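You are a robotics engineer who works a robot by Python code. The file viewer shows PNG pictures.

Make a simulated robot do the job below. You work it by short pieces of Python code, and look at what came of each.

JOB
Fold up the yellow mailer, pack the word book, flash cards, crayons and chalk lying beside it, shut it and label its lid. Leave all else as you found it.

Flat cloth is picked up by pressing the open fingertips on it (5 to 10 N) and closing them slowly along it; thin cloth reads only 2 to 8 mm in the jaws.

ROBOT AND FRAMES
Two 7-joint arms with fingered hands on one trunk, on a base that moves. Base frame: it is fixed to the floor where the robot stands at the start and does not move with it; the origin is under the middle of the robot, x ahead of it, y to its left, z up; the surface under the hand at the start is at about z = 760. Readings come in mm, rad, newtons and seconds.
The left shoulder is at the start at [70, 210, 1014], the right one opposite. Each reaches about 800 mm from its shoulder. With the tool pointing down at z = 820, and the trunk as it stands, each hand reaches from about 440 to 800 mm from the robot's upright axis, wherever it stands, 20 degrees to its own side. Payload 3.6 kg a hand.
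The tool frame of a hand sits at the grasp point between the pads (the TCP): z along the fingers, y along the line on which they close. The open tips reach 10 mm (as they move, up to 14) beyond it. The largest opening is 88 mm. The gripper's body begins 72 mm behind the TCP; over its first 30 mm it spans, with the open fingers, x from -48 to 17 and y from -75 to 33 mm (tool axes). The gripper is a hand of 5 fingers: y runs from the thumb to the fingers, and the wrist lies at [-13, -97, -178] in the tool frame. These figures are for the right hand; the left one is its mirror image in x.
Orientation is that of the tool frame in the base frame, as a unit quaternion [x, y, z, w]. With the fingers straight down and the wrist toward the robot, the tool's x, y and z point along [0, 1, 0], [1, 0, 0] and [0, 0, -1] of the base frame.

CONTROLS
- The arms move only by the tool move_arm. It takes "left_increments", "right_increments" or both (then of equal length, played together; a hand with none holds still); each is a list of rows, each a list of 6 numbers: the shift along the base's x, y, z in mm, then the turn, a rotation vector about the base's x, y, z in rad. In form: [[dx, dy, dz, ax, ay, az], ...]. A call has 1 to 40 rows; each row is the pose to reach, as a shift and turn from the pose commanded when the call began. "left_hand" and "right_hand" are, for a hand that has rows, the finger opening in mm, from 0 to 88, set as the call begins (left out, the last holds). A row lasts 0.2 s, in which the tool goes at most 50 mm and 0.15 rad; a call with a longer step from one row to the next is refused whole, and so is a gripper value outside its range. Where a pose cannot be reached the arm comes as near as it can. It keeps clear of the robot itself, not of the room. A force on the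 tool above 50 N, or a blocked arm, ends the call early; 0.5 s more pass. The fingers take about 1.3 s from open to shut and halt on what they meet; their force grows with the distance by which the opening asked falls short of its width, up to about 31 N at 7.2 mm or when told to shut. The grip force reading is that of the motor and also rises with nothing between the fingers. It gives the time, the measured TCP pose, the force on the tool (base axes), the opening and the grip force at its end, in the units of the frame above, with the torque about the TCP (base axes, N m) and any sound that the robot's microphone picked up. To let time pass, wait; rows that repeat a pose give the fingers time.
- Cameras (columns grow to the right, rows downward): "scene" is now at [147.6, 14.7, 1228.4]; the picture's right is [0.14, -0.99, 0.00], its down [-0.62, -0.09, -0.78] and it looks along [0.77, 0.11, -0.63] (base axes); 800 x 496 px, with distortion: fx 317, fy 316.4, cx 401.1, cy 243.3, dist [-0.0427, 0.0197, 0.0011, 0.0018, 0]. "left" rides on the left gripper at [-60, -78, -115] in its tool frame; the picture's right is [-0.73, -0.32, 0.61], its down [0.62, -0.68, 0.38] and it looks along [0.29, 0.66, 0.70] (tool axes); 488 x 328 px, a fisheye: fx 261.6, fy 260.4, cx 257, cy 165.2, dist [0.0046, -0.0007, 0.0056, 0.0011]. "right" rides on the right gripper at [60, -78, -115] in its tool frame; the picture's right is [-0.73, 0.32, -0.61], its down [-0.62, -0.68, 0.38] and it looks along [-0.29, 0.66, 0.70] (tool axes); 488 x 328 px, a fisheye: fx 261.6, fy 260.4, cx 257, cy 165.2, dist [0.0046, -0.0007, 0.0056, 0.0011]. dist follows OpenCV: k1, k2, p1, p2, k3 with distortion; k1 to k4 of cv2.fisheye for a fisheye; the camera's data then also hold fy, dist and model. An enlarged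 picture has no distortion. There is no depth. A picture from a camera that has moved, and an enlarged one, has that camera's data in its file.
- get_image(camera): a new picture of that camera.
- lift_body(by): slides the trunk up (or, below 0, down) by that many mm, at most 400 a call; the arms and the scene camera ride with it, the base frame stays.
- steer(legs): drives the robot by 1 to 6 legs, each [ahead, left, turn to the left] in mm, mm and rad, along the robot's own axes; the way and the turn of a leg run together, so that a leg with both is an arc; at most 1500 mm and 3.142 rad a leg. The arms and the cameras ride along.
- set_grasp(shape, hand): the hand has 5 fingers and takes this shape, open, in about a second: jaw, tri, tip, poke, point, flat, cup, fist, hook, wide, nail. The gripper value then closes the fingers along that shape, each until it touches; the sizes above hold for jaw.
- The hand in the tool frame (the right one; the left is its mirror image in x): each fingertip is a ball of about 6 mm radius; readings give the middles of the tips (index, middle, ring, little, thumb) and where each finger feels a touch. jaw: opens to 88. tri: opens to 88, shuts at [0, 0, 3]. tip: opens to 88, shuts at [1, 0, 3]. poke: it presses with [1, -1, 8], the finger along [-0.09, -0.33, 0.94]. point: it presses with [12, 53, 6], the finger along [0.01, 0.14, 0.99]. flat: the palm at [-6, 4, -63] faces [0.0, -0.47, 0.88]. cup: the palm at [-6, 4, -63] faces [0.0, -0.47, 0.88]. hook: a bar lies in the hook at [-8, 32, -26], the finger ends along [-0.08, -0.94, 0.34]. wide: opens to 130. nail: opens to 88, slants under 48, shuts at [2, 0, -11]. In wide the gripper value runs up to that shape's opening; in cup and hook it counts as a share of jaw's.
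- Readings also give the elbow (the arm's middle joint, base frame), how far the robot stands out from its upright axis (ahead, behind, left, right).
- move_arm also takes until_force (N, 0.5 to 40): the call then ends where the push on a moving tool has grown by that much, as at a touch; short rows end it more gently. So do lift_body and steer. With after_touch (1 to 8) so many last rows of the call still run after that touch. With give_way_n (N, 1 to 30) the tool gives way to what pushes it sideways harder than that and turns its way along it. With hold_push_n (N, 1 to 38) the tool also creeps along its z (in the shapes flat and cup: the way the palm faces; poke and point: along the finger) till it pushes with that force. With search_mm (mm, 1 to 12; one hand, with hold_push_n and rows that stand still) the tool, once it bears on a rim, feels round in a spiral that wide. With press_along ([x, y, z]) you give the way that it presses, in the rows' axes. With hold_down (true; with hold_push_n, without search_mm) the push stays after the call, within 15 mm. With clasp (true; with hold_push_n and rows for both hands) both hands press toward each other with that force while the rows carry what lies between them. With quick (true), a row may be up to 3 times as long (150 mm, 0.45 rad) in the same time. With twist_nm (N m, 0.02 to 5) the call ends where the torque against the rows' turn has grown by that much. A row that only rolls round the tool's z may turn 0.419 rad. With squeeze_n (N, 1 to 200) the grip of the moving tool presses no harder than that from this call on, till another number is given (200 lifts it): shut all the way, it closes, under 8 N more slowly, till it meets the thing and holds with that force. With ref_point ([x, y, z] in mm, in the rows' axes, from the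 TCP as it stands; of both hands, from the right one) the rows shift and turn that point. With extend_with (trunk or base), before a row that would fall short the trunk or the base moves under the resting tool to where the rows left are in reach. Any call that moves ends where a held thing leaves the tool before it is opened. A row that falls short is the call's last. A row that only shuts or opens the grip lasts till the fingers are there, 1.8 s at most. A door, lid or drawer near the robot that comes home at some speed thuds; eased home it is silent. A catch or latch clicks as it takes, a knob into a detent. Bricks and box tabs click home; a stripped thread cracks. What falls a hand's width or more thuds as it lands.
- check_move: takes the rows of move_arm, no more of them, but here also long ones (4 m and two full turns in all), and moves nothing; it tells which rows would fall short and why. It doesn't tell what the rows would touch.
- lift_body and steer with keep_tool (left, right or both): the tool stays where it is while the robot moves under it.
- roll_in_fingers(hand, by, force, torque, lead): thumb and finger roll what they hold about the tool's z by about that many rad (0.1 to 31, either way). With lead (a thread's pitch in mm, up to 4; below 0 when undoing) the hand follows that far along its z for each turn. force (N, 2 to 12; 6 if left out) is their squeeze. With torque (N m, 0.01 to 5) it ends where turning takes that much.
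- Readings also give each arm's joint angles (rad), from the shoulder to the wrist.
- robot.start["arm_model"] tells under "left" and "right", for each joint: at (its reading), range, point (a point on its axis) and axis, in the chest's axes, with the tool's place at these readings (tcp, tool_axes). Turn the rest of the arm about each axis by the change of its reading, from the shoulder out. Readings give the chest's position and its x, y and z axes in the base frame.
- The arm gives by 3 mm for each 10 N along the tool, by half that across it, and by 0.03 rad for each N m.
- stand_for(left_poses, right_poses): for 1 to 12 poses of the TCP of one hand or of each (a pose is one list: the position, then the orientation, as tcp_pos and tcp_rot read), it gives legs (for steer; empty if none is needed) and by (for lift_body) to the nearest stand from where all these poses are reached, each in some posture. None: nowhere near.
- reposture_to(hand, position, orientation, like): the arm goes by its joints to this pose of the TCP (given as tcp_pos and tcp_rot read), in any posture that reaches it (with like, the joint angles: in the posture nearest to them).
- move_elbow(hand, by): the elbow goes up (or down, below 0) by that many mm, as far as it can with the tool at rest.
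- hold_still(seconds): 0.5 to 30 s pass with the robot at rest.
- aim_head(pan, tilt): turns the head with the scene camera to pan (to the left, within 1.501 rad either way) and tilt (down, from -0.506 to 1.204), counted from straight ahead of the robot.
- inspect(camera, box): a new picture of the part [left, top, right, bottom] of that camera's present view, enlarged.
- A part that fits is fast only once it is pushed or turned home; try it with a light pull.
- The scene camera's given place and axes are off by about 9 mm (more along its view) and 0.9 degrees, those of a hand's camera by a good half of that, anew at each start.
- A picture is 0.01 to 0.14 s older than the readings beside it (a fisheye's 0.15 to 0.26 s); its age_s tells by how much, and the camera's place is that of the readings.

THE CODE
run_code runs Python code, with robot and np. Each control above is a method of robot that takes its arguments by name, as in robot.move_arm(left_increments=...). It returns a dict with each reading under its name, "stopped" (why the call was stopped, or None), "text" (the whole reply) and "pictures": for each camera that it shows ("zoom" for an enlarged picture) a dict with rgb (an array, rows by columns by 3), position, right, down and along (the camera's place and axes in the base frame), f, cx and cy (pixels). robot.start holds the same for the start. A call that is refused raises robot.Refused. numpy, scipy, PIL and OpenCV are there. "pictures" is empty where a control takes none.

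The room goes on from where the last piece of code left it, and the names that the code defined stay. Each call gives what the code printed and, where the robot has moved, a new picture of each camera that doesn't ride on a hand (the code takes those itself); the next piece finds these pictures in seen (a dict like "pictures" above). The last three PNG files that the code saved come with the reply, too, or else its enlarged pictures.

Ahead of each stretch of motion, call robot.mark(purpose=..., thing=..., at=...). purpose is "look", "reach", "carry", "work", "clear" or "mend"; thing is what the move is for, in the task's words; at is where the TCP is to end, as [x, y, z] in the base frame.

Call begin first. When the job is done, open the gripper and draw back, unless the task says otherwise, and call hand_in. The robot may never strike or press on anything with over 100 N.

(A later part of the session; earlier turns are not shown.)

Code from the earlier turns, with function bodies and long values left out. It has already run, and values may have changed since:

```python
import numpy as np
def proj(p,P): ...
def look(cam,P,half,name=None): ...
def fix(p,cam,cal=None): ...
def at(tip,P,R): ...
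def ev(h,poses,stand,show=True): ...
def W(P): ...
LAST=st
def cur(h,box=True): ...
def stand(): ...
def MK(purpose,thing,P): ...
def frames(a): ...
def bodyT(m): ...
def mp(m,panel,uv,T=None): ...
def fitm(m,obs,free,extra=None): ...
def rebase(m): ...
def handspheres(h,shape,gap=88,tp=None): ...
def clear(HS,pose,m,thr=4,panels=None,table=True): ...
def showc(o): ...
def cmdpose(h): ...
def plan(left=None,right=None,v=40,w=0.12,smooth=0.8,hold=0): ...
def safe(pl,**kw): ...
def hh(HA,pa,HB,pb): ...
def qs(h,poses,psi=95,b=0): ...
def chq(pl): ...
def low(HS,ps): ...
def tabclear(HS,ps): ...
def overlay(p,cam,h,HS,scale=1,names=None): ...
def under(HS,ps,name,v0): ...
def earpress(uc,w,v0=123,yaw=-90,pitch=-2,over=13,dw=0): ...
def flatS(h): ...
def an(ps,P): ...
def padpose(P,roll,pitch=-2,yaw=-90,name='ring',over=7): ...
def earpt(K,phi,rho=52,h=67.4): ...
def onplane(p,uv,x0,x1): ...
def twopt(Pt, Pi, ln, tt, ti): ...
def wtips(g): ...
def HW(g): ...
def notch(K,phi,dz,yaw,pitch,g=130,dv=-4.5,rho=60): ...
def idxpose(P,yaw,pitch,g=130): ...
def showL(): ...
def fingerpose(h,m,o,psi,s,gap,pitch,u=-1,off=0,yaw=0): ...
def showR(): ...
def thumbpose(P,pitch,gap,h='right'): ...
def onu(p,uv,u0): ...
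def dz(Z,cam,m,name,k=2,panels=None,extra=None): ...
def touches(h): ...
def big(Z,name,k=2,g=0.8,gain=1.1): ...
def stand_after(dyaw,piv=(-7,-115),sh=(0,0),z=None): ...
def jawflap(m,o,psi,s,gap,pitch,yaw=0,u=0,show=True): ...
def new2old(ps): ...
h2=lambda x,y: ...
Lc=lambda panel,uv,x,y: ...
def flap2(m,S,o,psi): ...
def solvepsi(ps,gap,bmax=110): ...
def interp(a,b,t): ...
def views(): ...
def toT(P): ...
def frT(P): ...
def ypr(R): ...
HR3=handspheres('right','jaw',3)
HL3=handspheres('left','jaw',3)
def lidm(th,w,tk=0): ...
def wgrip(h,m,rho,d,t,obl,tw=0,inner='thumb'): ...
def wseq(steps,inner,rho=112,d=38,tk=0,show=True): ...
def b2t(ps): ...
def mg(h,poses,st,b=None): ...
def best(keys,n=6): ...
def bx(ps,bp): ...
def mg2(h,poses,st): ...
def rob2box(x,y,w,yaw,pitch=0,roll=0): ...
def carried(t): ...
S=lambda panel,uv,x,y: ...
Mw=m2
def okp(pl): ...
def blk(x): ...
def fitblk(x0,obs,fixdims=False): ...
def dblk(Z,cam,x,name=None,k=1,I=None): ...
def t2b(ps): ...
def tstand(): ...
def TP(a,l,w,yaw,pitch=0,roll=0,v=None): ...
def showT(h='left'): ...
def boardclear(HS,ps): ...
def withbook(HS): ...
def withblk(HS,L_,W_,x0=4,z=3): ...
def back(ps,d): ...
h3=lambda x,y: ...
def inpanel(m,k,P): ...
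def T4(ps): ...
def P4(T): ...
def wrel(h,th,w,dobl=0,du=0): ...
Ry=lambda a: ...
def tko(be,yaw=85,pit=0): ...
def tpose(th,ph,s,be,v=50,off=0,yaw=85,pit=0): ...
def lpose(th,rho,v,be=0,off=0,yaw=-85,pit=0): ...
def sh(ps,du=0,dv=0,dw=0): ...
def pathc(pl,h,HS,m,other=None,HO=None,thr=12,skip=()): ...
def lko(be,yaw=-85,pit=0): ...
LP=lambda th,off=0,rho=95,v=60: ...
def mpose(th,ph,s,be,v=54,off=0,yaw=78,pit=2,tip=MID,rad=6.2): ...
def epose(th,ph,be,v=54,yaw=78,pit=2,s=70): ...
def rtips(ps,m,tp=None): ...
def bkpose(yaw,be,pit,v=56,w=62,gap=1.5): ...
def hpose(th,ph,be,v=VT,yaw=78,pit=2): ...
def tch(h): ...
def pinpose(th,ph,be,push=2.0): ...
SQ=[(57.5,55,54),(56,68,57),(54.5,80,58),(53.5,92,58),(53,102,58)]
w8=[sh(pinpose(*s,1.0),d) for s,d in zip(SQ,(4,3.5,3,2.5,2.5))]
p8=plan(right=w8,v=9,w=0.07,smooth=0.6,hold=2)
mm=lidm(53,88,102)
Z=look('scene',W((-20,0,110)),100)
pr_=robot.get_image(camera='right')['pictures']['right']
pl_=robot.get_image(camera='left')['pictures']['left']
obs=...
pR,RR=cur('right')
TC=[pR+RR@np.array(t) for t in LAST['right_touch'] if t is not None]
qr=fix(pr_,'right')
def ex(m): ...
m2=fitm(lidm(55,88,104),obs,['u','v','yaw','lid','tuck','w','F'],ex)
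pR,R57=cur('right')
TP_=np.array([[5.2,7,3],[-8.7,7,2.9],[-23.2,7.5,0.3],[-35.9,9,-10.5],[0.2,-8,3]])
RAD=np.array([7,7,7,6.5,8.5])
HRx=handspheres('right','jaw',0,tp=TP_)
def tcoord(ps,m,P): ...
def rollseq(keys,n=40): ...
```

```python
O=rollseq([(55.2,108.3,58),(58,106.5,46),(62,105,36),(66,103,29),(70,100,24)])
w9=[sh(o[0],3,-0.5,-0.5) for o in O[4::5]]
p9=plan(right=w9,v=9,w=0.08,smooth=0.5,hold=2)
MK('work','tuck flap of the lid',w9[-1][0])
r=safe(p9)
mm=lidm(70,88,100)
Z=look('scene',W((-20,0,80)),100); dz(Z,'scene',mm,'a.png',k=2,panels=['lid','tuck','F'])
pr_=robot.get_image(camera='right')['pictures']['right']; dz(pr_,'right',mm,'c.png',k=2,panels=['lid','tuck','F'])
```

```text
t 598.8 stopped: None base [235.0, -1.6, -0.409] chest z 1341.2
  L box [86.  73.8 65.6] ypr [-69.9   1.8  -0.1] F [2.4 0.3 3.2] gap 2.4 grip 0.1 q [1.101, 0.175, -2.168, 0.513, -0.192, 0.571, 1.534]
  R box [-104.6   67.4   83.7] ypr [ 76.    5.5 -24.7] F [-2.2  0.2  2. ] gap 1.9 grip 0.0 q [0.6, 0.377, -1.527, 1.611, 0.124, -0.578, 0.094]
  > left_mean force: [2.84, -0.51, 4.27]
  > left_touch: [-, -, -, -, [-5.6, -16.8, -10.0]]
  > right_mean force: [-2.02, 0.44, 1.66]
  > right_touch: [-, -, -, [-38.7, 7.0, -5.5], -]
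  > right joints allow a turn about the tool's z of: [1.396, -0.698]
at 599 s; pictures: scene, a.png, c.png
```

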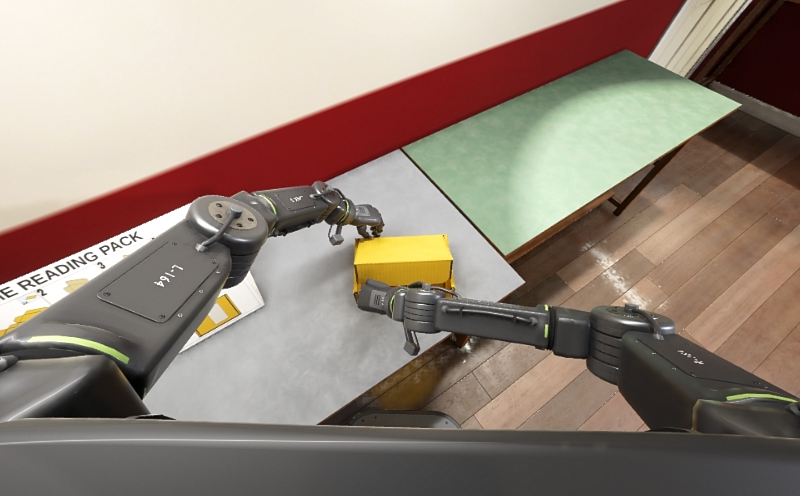

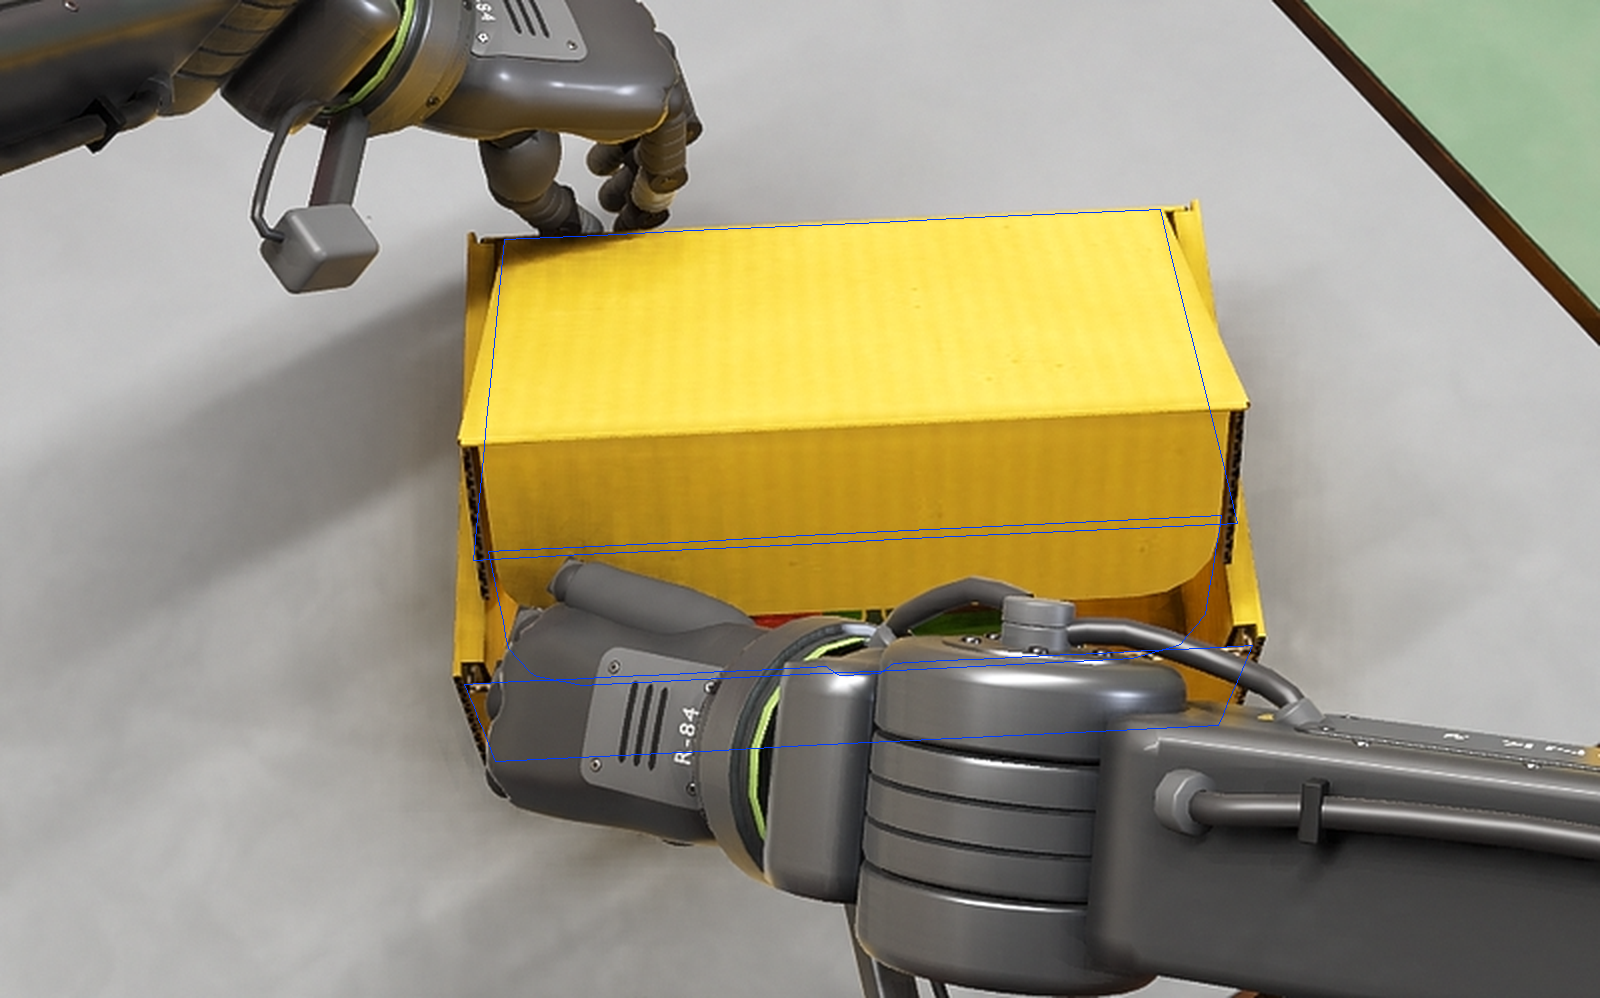

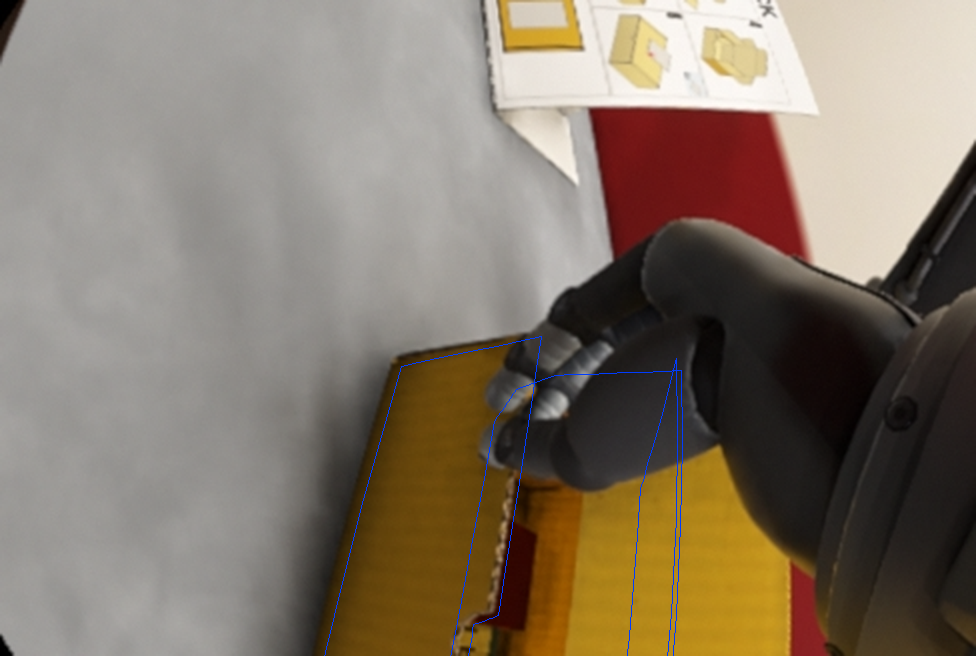

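```python
obs=[('scene',Z,'lid',(301.5,107.5,-2),h2(458,441)),('scene',Z,'lid',(301.5,-107.5,-2),h2(1249,405)),
('scene',Z,'tuck',(371.5,-83,-2.5),h2(1143,596)),
('scene',Z,'oL',(78,194,-3),h2(469,232)),('scene',Z,'oR',(78,-194,-3),h2(1197,200)),('scene',Z,'oR',(-78,-194,-3),h2(1266,637)),('scene',Z,'oL',(-78,194,-3),h2(453,676)),
('right',pr_,'base',(-78,118,-3),h2(393,357))]
pR,RR=cur('right'); TC=[pR+RR@np.array(t) for t in LAST['right_touch'] if t is not None]
qr=fix(pr_,'right')
def ex(m):
    Y=inpanel(m,'tuck',TC)-[301.5,0,-3]
    E=proj(qr,W(mp(m,'tuck',[(371.5,v,-2.5) for v in np.linspace(60,-30,41)])))
    o=[np.interp(h2(0,y)[1],E[:,1],E[:,0])-h2(x,0)[0] for x,y in((581,500),(566,640))]
    return np.r_[Y[:,2],np.array(o)*0.5]
m2=fitm(lidm(55,88,101),obs,['u','v','yaw','lid','tuck','w'],ex)
print(rtips(cur('right'),m2)); print(np.round(inpanel(m2,'tuck',TC)-[301.5,0,-3],1),np.round(inpanel(m2,'base',TC),1))
print('tip',np.round(inpanel(m2,'base',mp(m2,'tuck',[(371.5,0,-3)])),1))
Mw.update({k:m2[k] for k in('u','v','yaw','lid','tuck','w')}); rebase(Mw)
from scipy.optimize import brentq
def phi_at(th,ps):
    f=lambda ph:np.max(tcoord(ps,lidm(th,88,ph),TP_)[:,2]+RAD); return brentq(f,60,135)
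Rn=cur('right')
for du,dw in((0,0),(4,0),(6,-3)):
    for th in (55,58,61,64,67,70,74,78):
        ps=sh(Rn,du,0,dw); ph=phi_at(th,ps); m=lidm(th,88,ph); tip=mp(m,'tuck',[(371.5,0,-3)])[0]
        print((du,dw),th,round(ph,1),np.round(tip[[0,2]],1),'s',np.round(tcoord(ps,m,TP_)[3,0]),showc(clear(HRx,ps,m,6,panels=['F','lid'])))
```

```text
{'u': -0.7, 'v': -0.3, 'yaw': 0.1, 'lid': 55.2, 'tuck': 103.5, 'w': 1.3} res mm [ 0.2  0.3 -0.6 -0.3  0.8  0.9 -0.9  0.7  0.4  0.1 -0.   0.1 -0.4  0.6  1.   1.  -0.9  0.5  0.2]
[[97.2, -24.1], [87.6, -13.6], [74.6, -7.5], [58.2, -5.9], [94.6, -22.2]]
[[59.8 66.2 -0.9]] [[-70.6  66.2 104.1]]
tip [[-73.5   0.   94.3]]
{'c': array([ 707.5 , -198.23,  761.8 ]), 'yaw': np.float64(-0.3435944144212274)} stand [-503.3   24.8   -4.   579.4]
(0, 0) 55 104.0 [-72.9  95.9] s 58.0 
(0, 0) 58 102.9 [-75.   88.5] s 51.0 
(0, 0) 61 102.0 [-76.6  80.9] s 43.0 
(0, 0) 64 101.3 [-77.4  73.1] s 35.0 
(0, 0) 67 101.2 [-77.3  65.1] s 27.0 
(0, 0) 70 102.3 [-75.3  56.9] s 18.0 little/lid:5.5
(0, 0) 74 113.3 [-60.2  46.5] s 6.0 little/lid:0.2 little_tip/lid:2.1
Traceback (most recent call last):
  File "code297", line 22, in <module>
    ps=sh(Rn,du,0,dw); ph=phi_at(th,ps); m=lidm(th,88,ph); tip=mp(m,'tuck',[(371.5,0,-3)])[0]
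                          ~~~~~~^^^^^^^
  File "code297", line 18, in phi_at
    f=lambda ph:np.max(tcoord(ps,lidm(th,88,ph),TP_)[:,2]+RAD); return brentq(f,60,135)
                                                                       ~~~~~~^^^^^^^^^^
ValueError: f(a) and f(b) must have different signs
at 599 s; pictures: none, as the robot has not moved
```

```python
LP=lambda th,off=0,rho=105,v=52:lpose(th,rho,v,0,off+0.8,-80,2)
b0=cur('left')
wl=[(*sh(b0,9,0,10),20),(np.array([88,68,118.]),lko(0,-72,2)),(np.array([45,60,158.]),lko(0,-78,2)),(*LP(55,18),30),(*LP(55,3),14)]
p10=plan(left=wl,v=35,w=0.1,smooth=0.6,hold=1); pathc(p10,'left',HL3,lidm(55,88,103),Rn,HR3,15)
MK('reach','top of the lid',LP(55)[0])
r=safe(p10)
mm=lidm(55.2,88,103.5)
Z=look('scene',W((-20,0,80)),100); dz(Z,'scene',mm,'a.png',k=2,panels=['lid','tuck','F'])
pr_=robot.get_image(camera='right')['pictures']['right']; dz(pr_,'right',mm,'c.png',k=2,panels=['lid','tuck','F'])
```

```text
0 [89. 75. 66.] [-70.   2.  -0.] (79, 'cam', 'little') thumb/K:-0.9 thumb/lid:-0.4 thumb_tip/K:1.5 index_tip/K:2.7
1 [93. 73. 86.] [-71.   2.  -0.] (91, 'cam', 'little') thumb_tip/K:7.3 thumb_tip/lid:7.3 index_tip/K:8.6 index_tip/lid:8.6
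2 [ 85.  68. 117.] [-72.   2.  -0.] (102, 'cam', 'little') 
3 [ 63.  63. 141.] [-75.   2.   0.] (107, 'cam', 'palm') 
4 [ 37.  60. 157.] [-78.   2.   0.] (104, 'thumb_tip', 'little') 
5 [ 12.  60. 158.] [-80.   2.   0.] (81, 'thumb_tip', 'little') 
6 [  2.  59. 150.] [-80.   2.   0.] (69, 'thumb_tip', 'little') index_tip/lid:6.2 thumb_tip/lid:6.5 index/lid:12 thumb/lid:13.2
7 [  1.  59. 148.] [-80.   2.   0.] (67, 'thumb_tip', 'little') index_tip/lid:3.5 thumb_tip/lid:3.8 index/lid:9.3 thumb/lid:10.6
8 [  1.  59. 148.] [-80.   2.   0.] (67, 'thumb_tip', 'little') index_tip/lid:3.5 thumb_tip/lid:3.8 index/lid:9.3 thumb/lid:10.6
t 601.2 stopped: None base [235.0, -1.6, -0.409] chest z 1341.2
  L box [  8.9  57.8 155.7] ypr [-78.9   2.4   1.1] F [24.5  0.5 16.5] gap 3.4 grip 0.1 q [1.508, 0.447, -2.354, 1.428, -0.38, 0.215, 1.754]
  R box [-108.9   67.7   82. ] ypr [ 76.4   5.9 -26.9] F [-20.5   2.2  -4.2] gap 1.9 grip 0.1 q [0.564, 0.379, -1.511, 1.621, 0.047, -0.578, 0.099]
  > left_touch: [[-7.1, 9.8, 10.3], -, -, -, [-2.2, -9.5, 10.0]]
  > right_touch: [-, -, -, [-46.2, 16.4, -69.1], -]
  > left joints allow a turn about the tool's z of: [1.396, -3.316]
at 601 s; pictures: scene, a.png, c.png
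```

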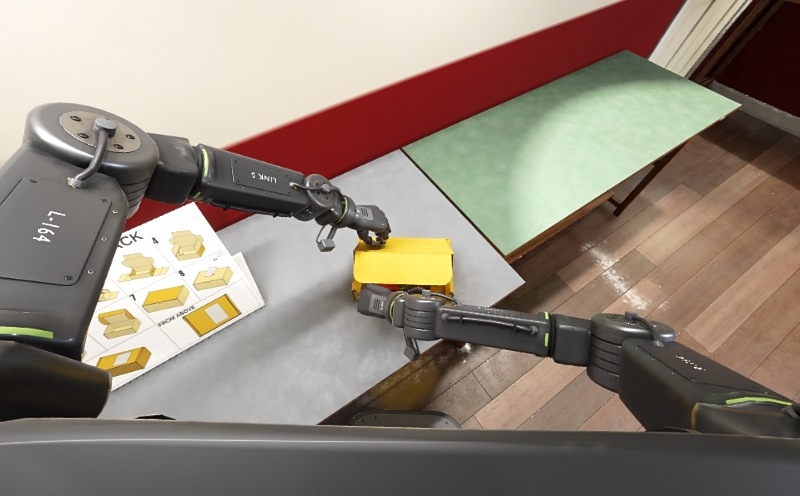

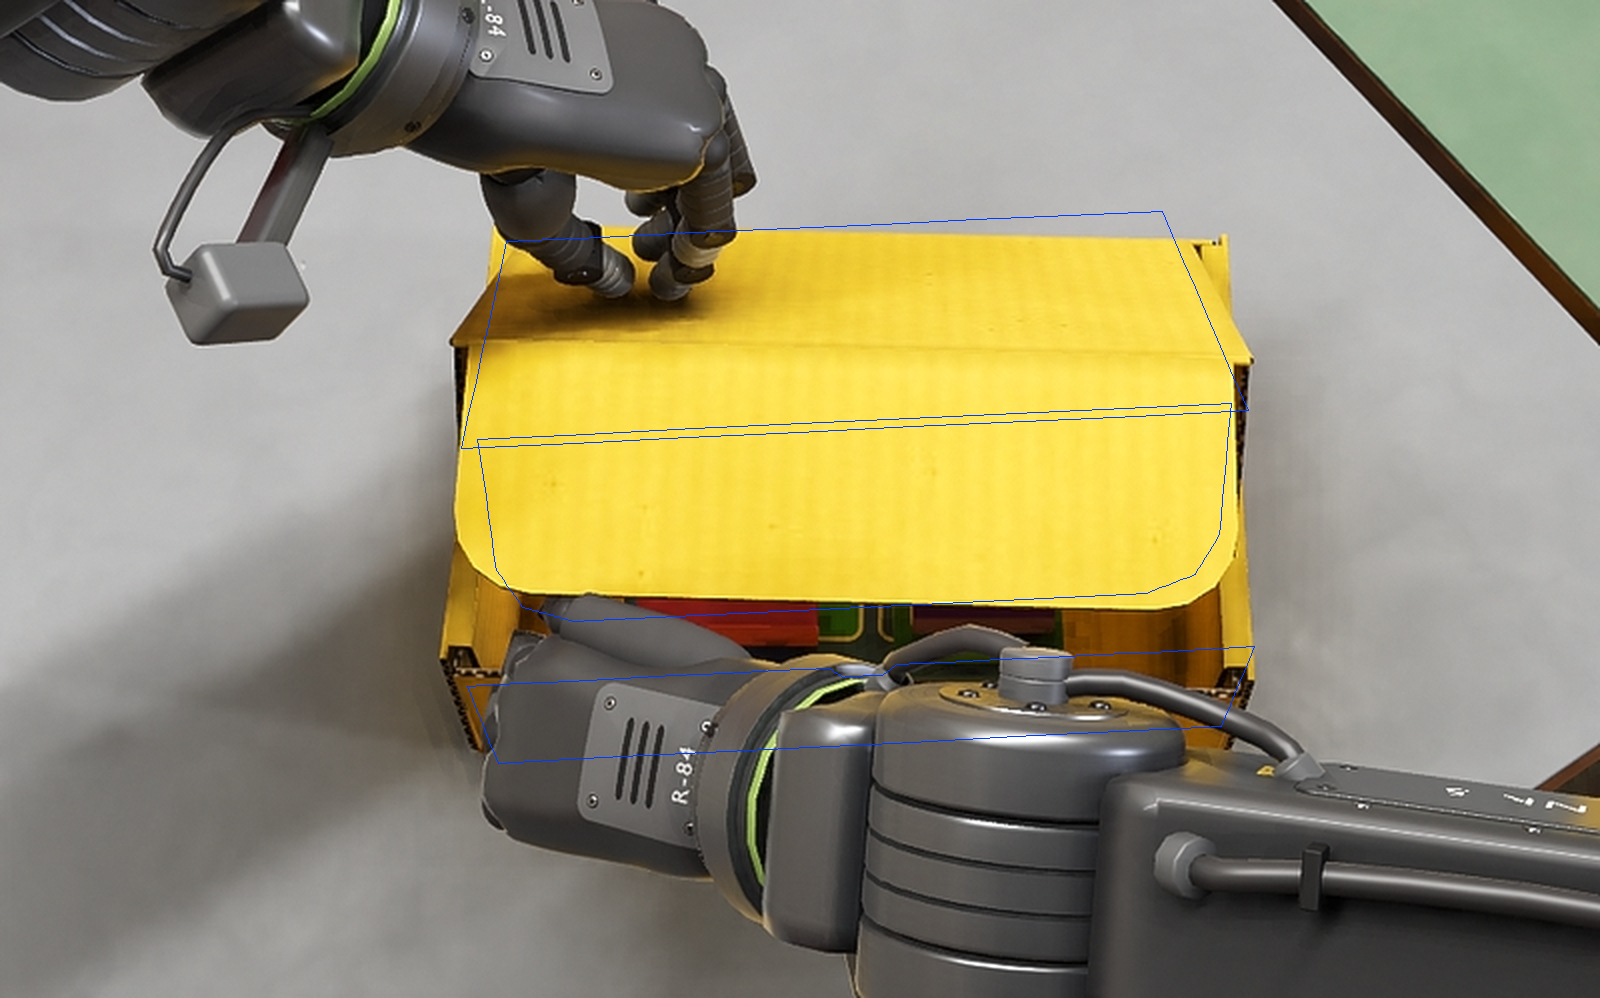

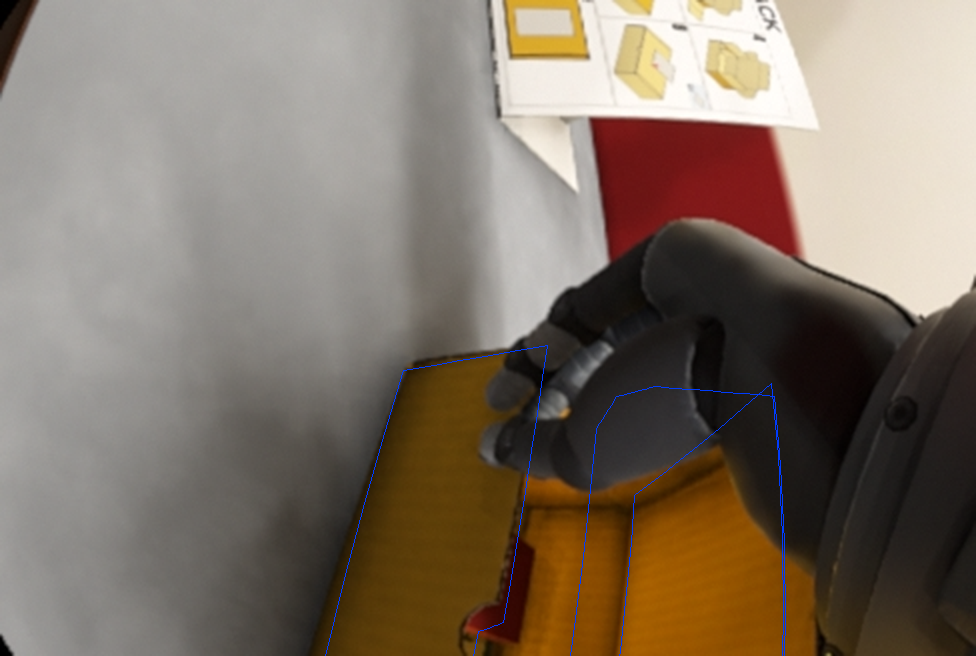

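```python
obs=[('scene',Z,'lid',(301.5,107.5,-2),h2(450,342)),('scene',Z,'lid',(301.5,-107.5,-2),h2(1254,360)),
('scene',Z,'tuck',(371.5,-83,-2.5),h2(1158,609)),('scene',Z,'tuck',(371.5,83,-2.5),h2(535,595)),
('scene',Z,'oL',(78,194,-3),h2(494,224)),('scene',Z,'oR',(78,-194,-3),h2(1226,235)),('scene',Z,'oR',(-78,-194,-3),h2(1254,680)),('scene',Z,'oL',(-78,194,-3),h2(440,658)),
('scene',Z,'base',(-78,118,-3),h2(476,748)),('right',pr_,'base',(-78,118,-3),h2(415,360))]
pR,RR=cur('right'); TC=[pR+RR@np.array(t) for t in LAST['right_touch'] if t is not None]
pL,RL=cur('left'); TL=[pL+RL@np.array(t) for t in LAST['left_touch'] if t is not None]
def ex(m):
    Y=inpanel(m,'tuck',TC)-[301.5,0,-1.5]; Y2=inpanel(m,'lid',TL)
    return np.r_[Y[:,2],(Y[:,0]-70)*0.7,(Y2[:,2]+3)*0.7]
m2=fitm(lidm(47,88,57),obs,['u','v','yaw','lid','tuck','w'],ex)
print(np.round(inpanel(m2,'tuck',TC)-[301.5,0,-3],1),np.round(inpanel(m2,'lid',TL)-[151.7,0,-3],1))
dz(Z,'scene',m2,'a.png',k=2,panels=['lid','tuck','F'])
pl_=robot.get_image(camera='left')['pictures']['left']; dz(pl_,'left',m2,'b.png',k=2,panels=['lid','tuck','wL','oL'])
```

```text
{'u': -3.6, 'v': -1.5, 'yaw': -4.7, 'lid': 46.0, 'tuck': 55.4, 'w': 1.8} res mm [ 0.2 -0.5 -0.9 -0.3  1.5  1.3 -3.5  0.7 -0.2 -2.4  0.6 -0.6  0.4 -0.4 -0.5 -0.3  0.7  2.3 -2.9  1.2 -0.1 -0.1  1.   1.5]
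[[69.9 68.1  1.4]] [[101.1  48.4   1.4]
 [101.1  68.3   2.1]]
at 601 s; pictures: a.png, b.png
```

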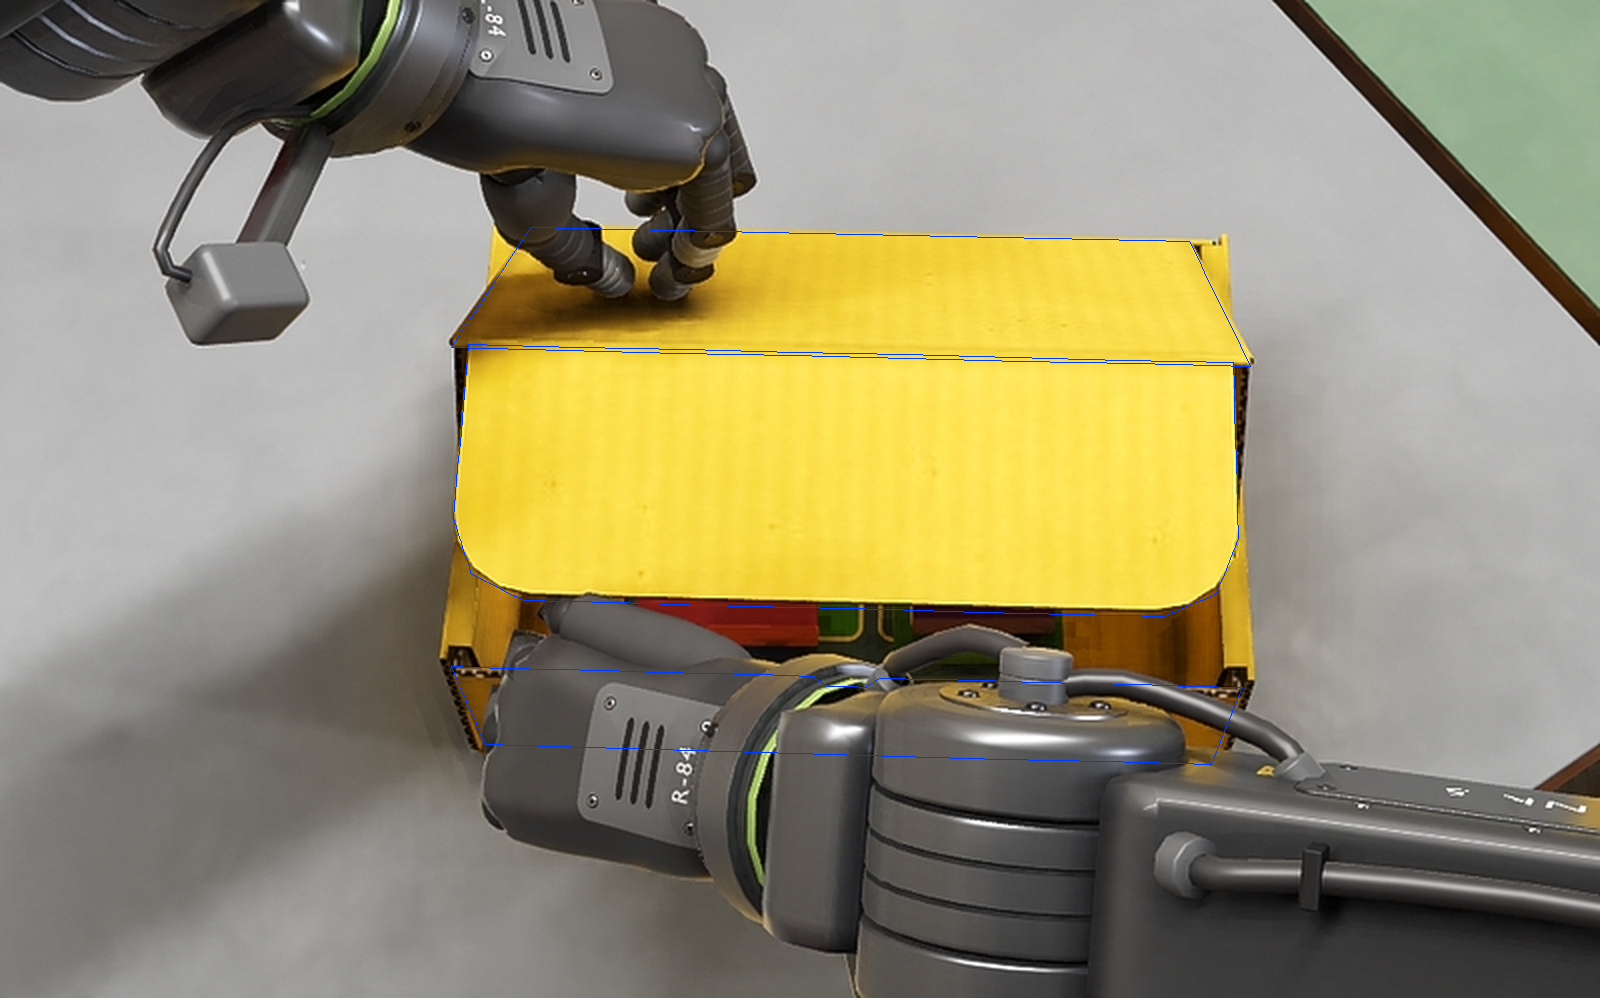

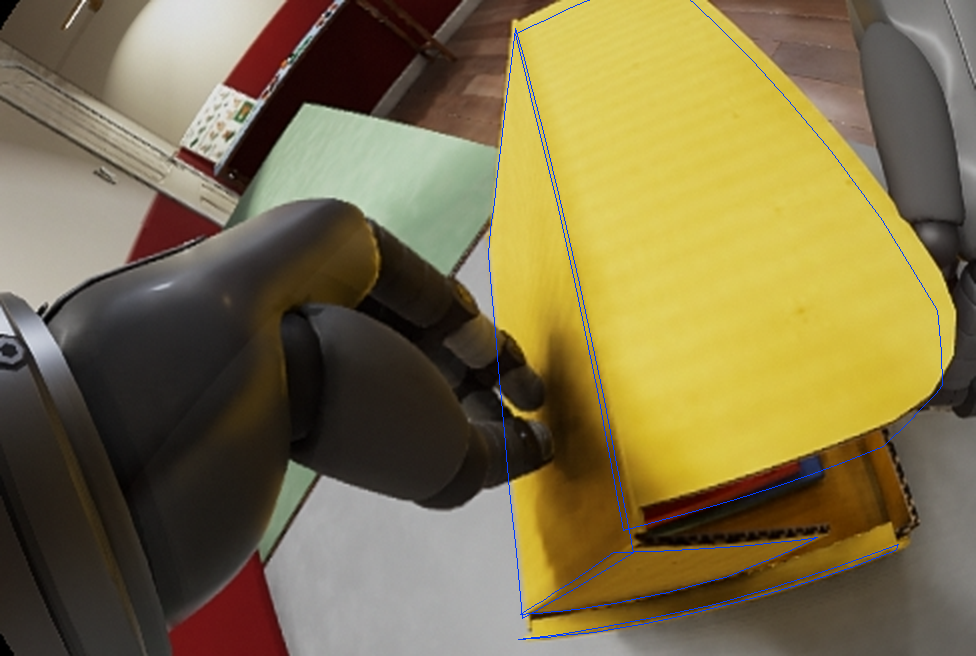

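```python
Mw.update({k:m2[k] for k in('u','v','yaw','lid','tuck','w')}); rebase(Mw)
def rpose(th,ph,be,s,v=12,off=0,yaw=78,pit=2):
    # index tip at s along the flap, deepest tip touching the face
    m=lidm(th,88,ph); ps=at(TP_[0],mp(m,'tuck',[(301.5+s,v,-10)])[0],tko(be,yaw,pit)); Y=tcoord(ps,m,TP_); n=(bodyT(m)@frames(m)['tuck'])[:3,2]
    return (ps[0]-n*(np.max(Y[:,2]+RAD)+off),ps[1])
LP=lambda th,off=0,rho=72,v=18:lpose(th,rho,v,0,off+1.2,-76,0)
a0=cur('right'); print(np.round(a0[0]),np.round(cmdpose('right')[0]),np.round(cur('left')[0]),np.round(cmdpose('left')[0]))
wr=[(np.array([-140,56,86.]),tko(30,78,2),12),(np.array([-154,38,122.]),tko(42,78,2)),(np.array([-140,18,168.]),tko(45,78,2)),rpose(50,57,45,52,12,10)]
wl=[(*LP(48,0,98,46),5),(*LP(50,0,85,32),8),(*LP(50),8)]
p11=plan(left=wl,right=wr,v=25,w=0.1,smooth=0.6,hold=1); pathc(p11,'right',HRx,lidm(50,88,57),None,HL3,20); chq(p11)
SQ=[(50,57,45,52),(50,72,52,51),(50,88,60,50),(51,103,67,49),(55,105,70,47),(59,105,72,41),(62,104,73,35),(66,103,73,25)]
for s in SQ:
    a=rpose(*s); m=lidm(s[0],88,s[1]); print(s,np.round(a[0]),np.round(tcoord(a,m,TP_)[:,[0,2]]).tolist(),showc(clear(HRx,a,m,12,panels=['F','lid'])),hh(HRx,a,HL3,LP(s[0]))[0])
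ev('right',[rpose(*s) for s in SQ],stand()); ev('left',[LP(t) for t in(50,62,75,90)],stand());
```

```text
{'c': array([ 703.6 , -198.46,  761.8 ]), 'yaw': np.float64(-0.4258685603970135)} stand [-501.2  -13.6    0.7  579.4]
[-111.   60.   82.] [-103.   61.   83.] [  8.  60. 156.] [ -1.  61. 148.]
0 [-105.   61.   84.] [ 81.   6. -25.] (67, 'little', 'thumb_tip') ring/tuck:-7.7 little/tuck:-6.7 palm/tuck:-3.8 middle/tuck:5.3
1 [-114.   59.   84.] [ 79.   7. -26.] (78, 'little', 'thumb_tip') little/tuck:-8.6 palm/tuck:1.1 ring/tuck:1.4 ring_tip/F:13.8
2 [-125.   58.   85.] [ 78.   8. -27.] (93, 'little', 'thumb_tip') little/tuck:-1.3 ring/tuck:11.3 palm/tuck:11.7
3 [-136.   56.   86.] [ 77.   9. -29.] (107, 'palm', 'cam') little/tuck:8.8
4 [-144.   51.   96.] [ 76.  10. -33.] (111, 'little', 'cam') little/tuck:14.3
5 [-150.   43.  112.] [ 75.  11. -38.] (108, 'little', 'cam') little_tip/tuck:15.7 little/tuck:17.1
6 [-151.   35.  130.] [ 74.  13. -41.] (101, 'little', 'cam') ring_tip/tuck:19.7
7 [-145.   26.  150.] [ 74.  13. -43.] (89, 'little', 'cam') ring_tip/tuck:19
8 [-136.   17.  167.] [ 73.  14. -44.] (78, 'little', 'cam') 
9 [-116.   11.  174.] [ 73.  14. -44.] (66, 'little', 'cam') thumb_tip/tuck:11.5 index_tip/tuck:13 middle_tip/tuck:18.8 index/tuck:19.9
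10 [-97.   5. 179.] [ 73.  14. -44.] (57, 'little', 'cam') thumb_tip/tuck:10.2 index_tip/tuck:11.3 middle_tip/tuck:17.8 index/tuck:18
11 [-93.   4. 180.] [ 73.  14. -44.] (55, 'ring', 'cam') thumb_tip/tuck:10 index_tip/tuck:11.1 middle_tip/tuck:17.6 index/tuck:17.8
12 [-93.   4. 180.] [ 73.  14. -44.] (55, 'ring', 'cam') thumb_tip/tuck:10 index_tip/tuck:11.1 middle_tip/tuck:17.6 index/tuck:17.8
every row is in reach
(50, 57, 45, 52) [-90.   4. 170.] [[52.0, -8.0], [40.0, -15.0], [29.0, -24.0], [23.0, -39.0], [50.0, -9.0]]  57
(50, 72, 52, 51) [-87.   4. 157.] [[51.0, -8.0], [38.0, -13.0], [26.0, -20.0], [18.0, -35.0], [49.0, -8.0]]  64
(50, 88, 60, 50) [-80.   4. 146.] [[50.0, -9.0], [37.0, -12.0], [23.0, -17.0], [13.0, -30.0], [48.0, -8.0]]  70
(51, 103, 67, 49) [-72.   4. 135.] [[49.0, -9.0], [35.0, -10.0], [21.0, -13.0], [9.0, -25.0], [47.0, -8.0]]  77
(55, 105, 70, 47) [-74.   4. 125.] [[47.0, -9.0], [33.0, -9.0], [19.0, -12.0], [6.0, -23.0], [45.0, -8.0]]  77
(59, 105, 72, 41) [-75.   4. 120.] [[41.0, -9.0], [27.0, -9.0], [13.0, -11.0], [0.0, -21.0], [39.0, -8.0]] ring_tip/lid:9.4 76
(62, 104, 73, 35) [-76.   4. 118.] [[35.0, -9.0], [21.0, -8.0], [7.0, -10.0], [-6.0, -20.0], [33.0, -8.0]] ring_tip/lid:5.3 ring/lid:10.5 75
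(66, 103, 73, 25) [-77.   4. 118.] [[25.0, -9.0], [11.0, -8.0], [-3.0, -9.0], [-17.0, -18.0], [23.0, -8.0]] ring_tip/lid:2.4 middle_tip/lid:6.3 ring/lid:9.1 middle/lid:9.2 74
    [-90.   4. 170.] | - m0.55 psi 2 [-12..122] | + m0.24 psi 101 [-12..122]
    [-87.   4. 157.] | - m0.63 psi 9 [-12..119] | + m0.43 psi 81 [-12..119]
    [-80.   4. 146.] | - m0.74 psi 20 [-15..119] | + m0.63 psi 72 [-15..119]
    [-72.   4. 135.] | - m0.87 psi 41 [-15..117] | + m0.68 psi 63 [-15..117]
    [-74.   4. 125.] | - m0.87 psi 45 [-6..117] | + m0.77 psi 27 [-15..117]
    [-75.   4. 120.] | - m0.86 psi 45 [-15..117] | + m0.82 psi 36 [-15..117]
    [-76.   4. 118.] | - m0.85 psi 45 [-15..117] | + m0.84 psi 41 [-15..117]
    [-77.   4. 118.] | - m0.85 psi 45 [-15..117] | + m0.84 psi 41 [-15..117]
    [ 30.  26. 132.] | - m0.81 psi 92 [5..126] | + m0.75 psi 95 [5..128]
    [ 20.  26. 120.] | - m0.82 psi 90 [5..126] | + m0.74 psi 95 [5..128]
    [ 12.  26. 106.] | - m0.82 psi 86 [5..126] | + m0.75 psi 95 [5..128]
    [ 8. 26. 88.] | - m0.79 psi 83 [5..126] | + m0.79 psi 92 [5..128]
at 601 s; pictures: scene
```

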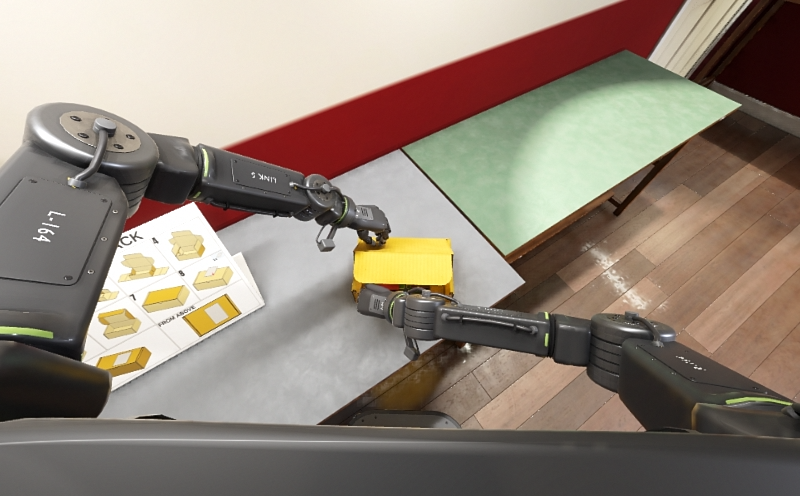

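```python
wl=[(*LP(46,0,101,50),12),(*LP(46.5,0,94,42),5),(*LP(48.5,0,82,28),5),(*LP(50),5)]
p11=plan(left=wl,right=wr,v=25,w=0.1,smooth=0.6,hold=1)
print([np.round(x[0]).tolist() for x in p11['left']])
MK('mend','tuck flap of the lid',wr[-1][0])
r=safe(p11)
mm=lidm(50,88,57)
Z=look('scene',W((-20,0,100)),100); dz(Z,'scene',mm,'a.png',k=2,panels=['lid','tuck','F'])
pr_=robot.get_image(camera='right')['pictures']['right']; dz(pr_,'right',mm,'c.png',k=2,panels=['lid','tuck','F'])
pl_=robot.get_image(camera='left')['pictures']['left']; dz(pl_,'left',mm,'b.png',k=2,panels=['lid','tuck','wL','oL'])
```

```text
[[1.0, 61.0, 149.0], [10.0, 58.0, 153.0], [14.0, 55.0, 154.0], [16.0, 51.0, 151.0], [18.0, 47.0, 148.0], [20.0, 44.0, 146.0], [22.0, 40.0, 143.0], [24.0, 36.0, 140.0], [26.0, 33.0, 138.0], [28.0, 29.0, 135.0], [30.0, 26.0, 132.0], [30.0, 26.0, 132.0], [30.0, 26.0, 132.0]]
t 604.5 stopped: None base [235.0, -1.5, -0.409] chest z 1341.1
  L box [ 32.3  25.4 137.2] ypr [-75.    0.2   0.4] F [ 9.5 -0.3 16.1] gap 2.0 grip 0.1 q [1.436, 0.269, -2.346, 1.175, -0.346, 0.318, 1.787]
  R box [-98.8   5.4 179.8] ypr [ 73.6  13.8 -43.3] F [-10.1   2.8  -1.2] gap 2.6 grip 0.0 q [0.447, 0.616, -1.367, 2.011, -0.305, -0.679, 0.143]
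  > left_touch: [[-7.8, 5.3, 9.1], -, -, -, -]
  > right_touch: [[2.0, 10.0, 9.6], -, -, -, [-2.8, -8.3, 8.8]]
  > left joints allow a turn about the tool's z of: [0.698, -0.349]
  > right joints allow a turn about the tool's z of: [1.92, -2.967]
at 604 s; pictures: scene, a.png, c.png, b.png
```

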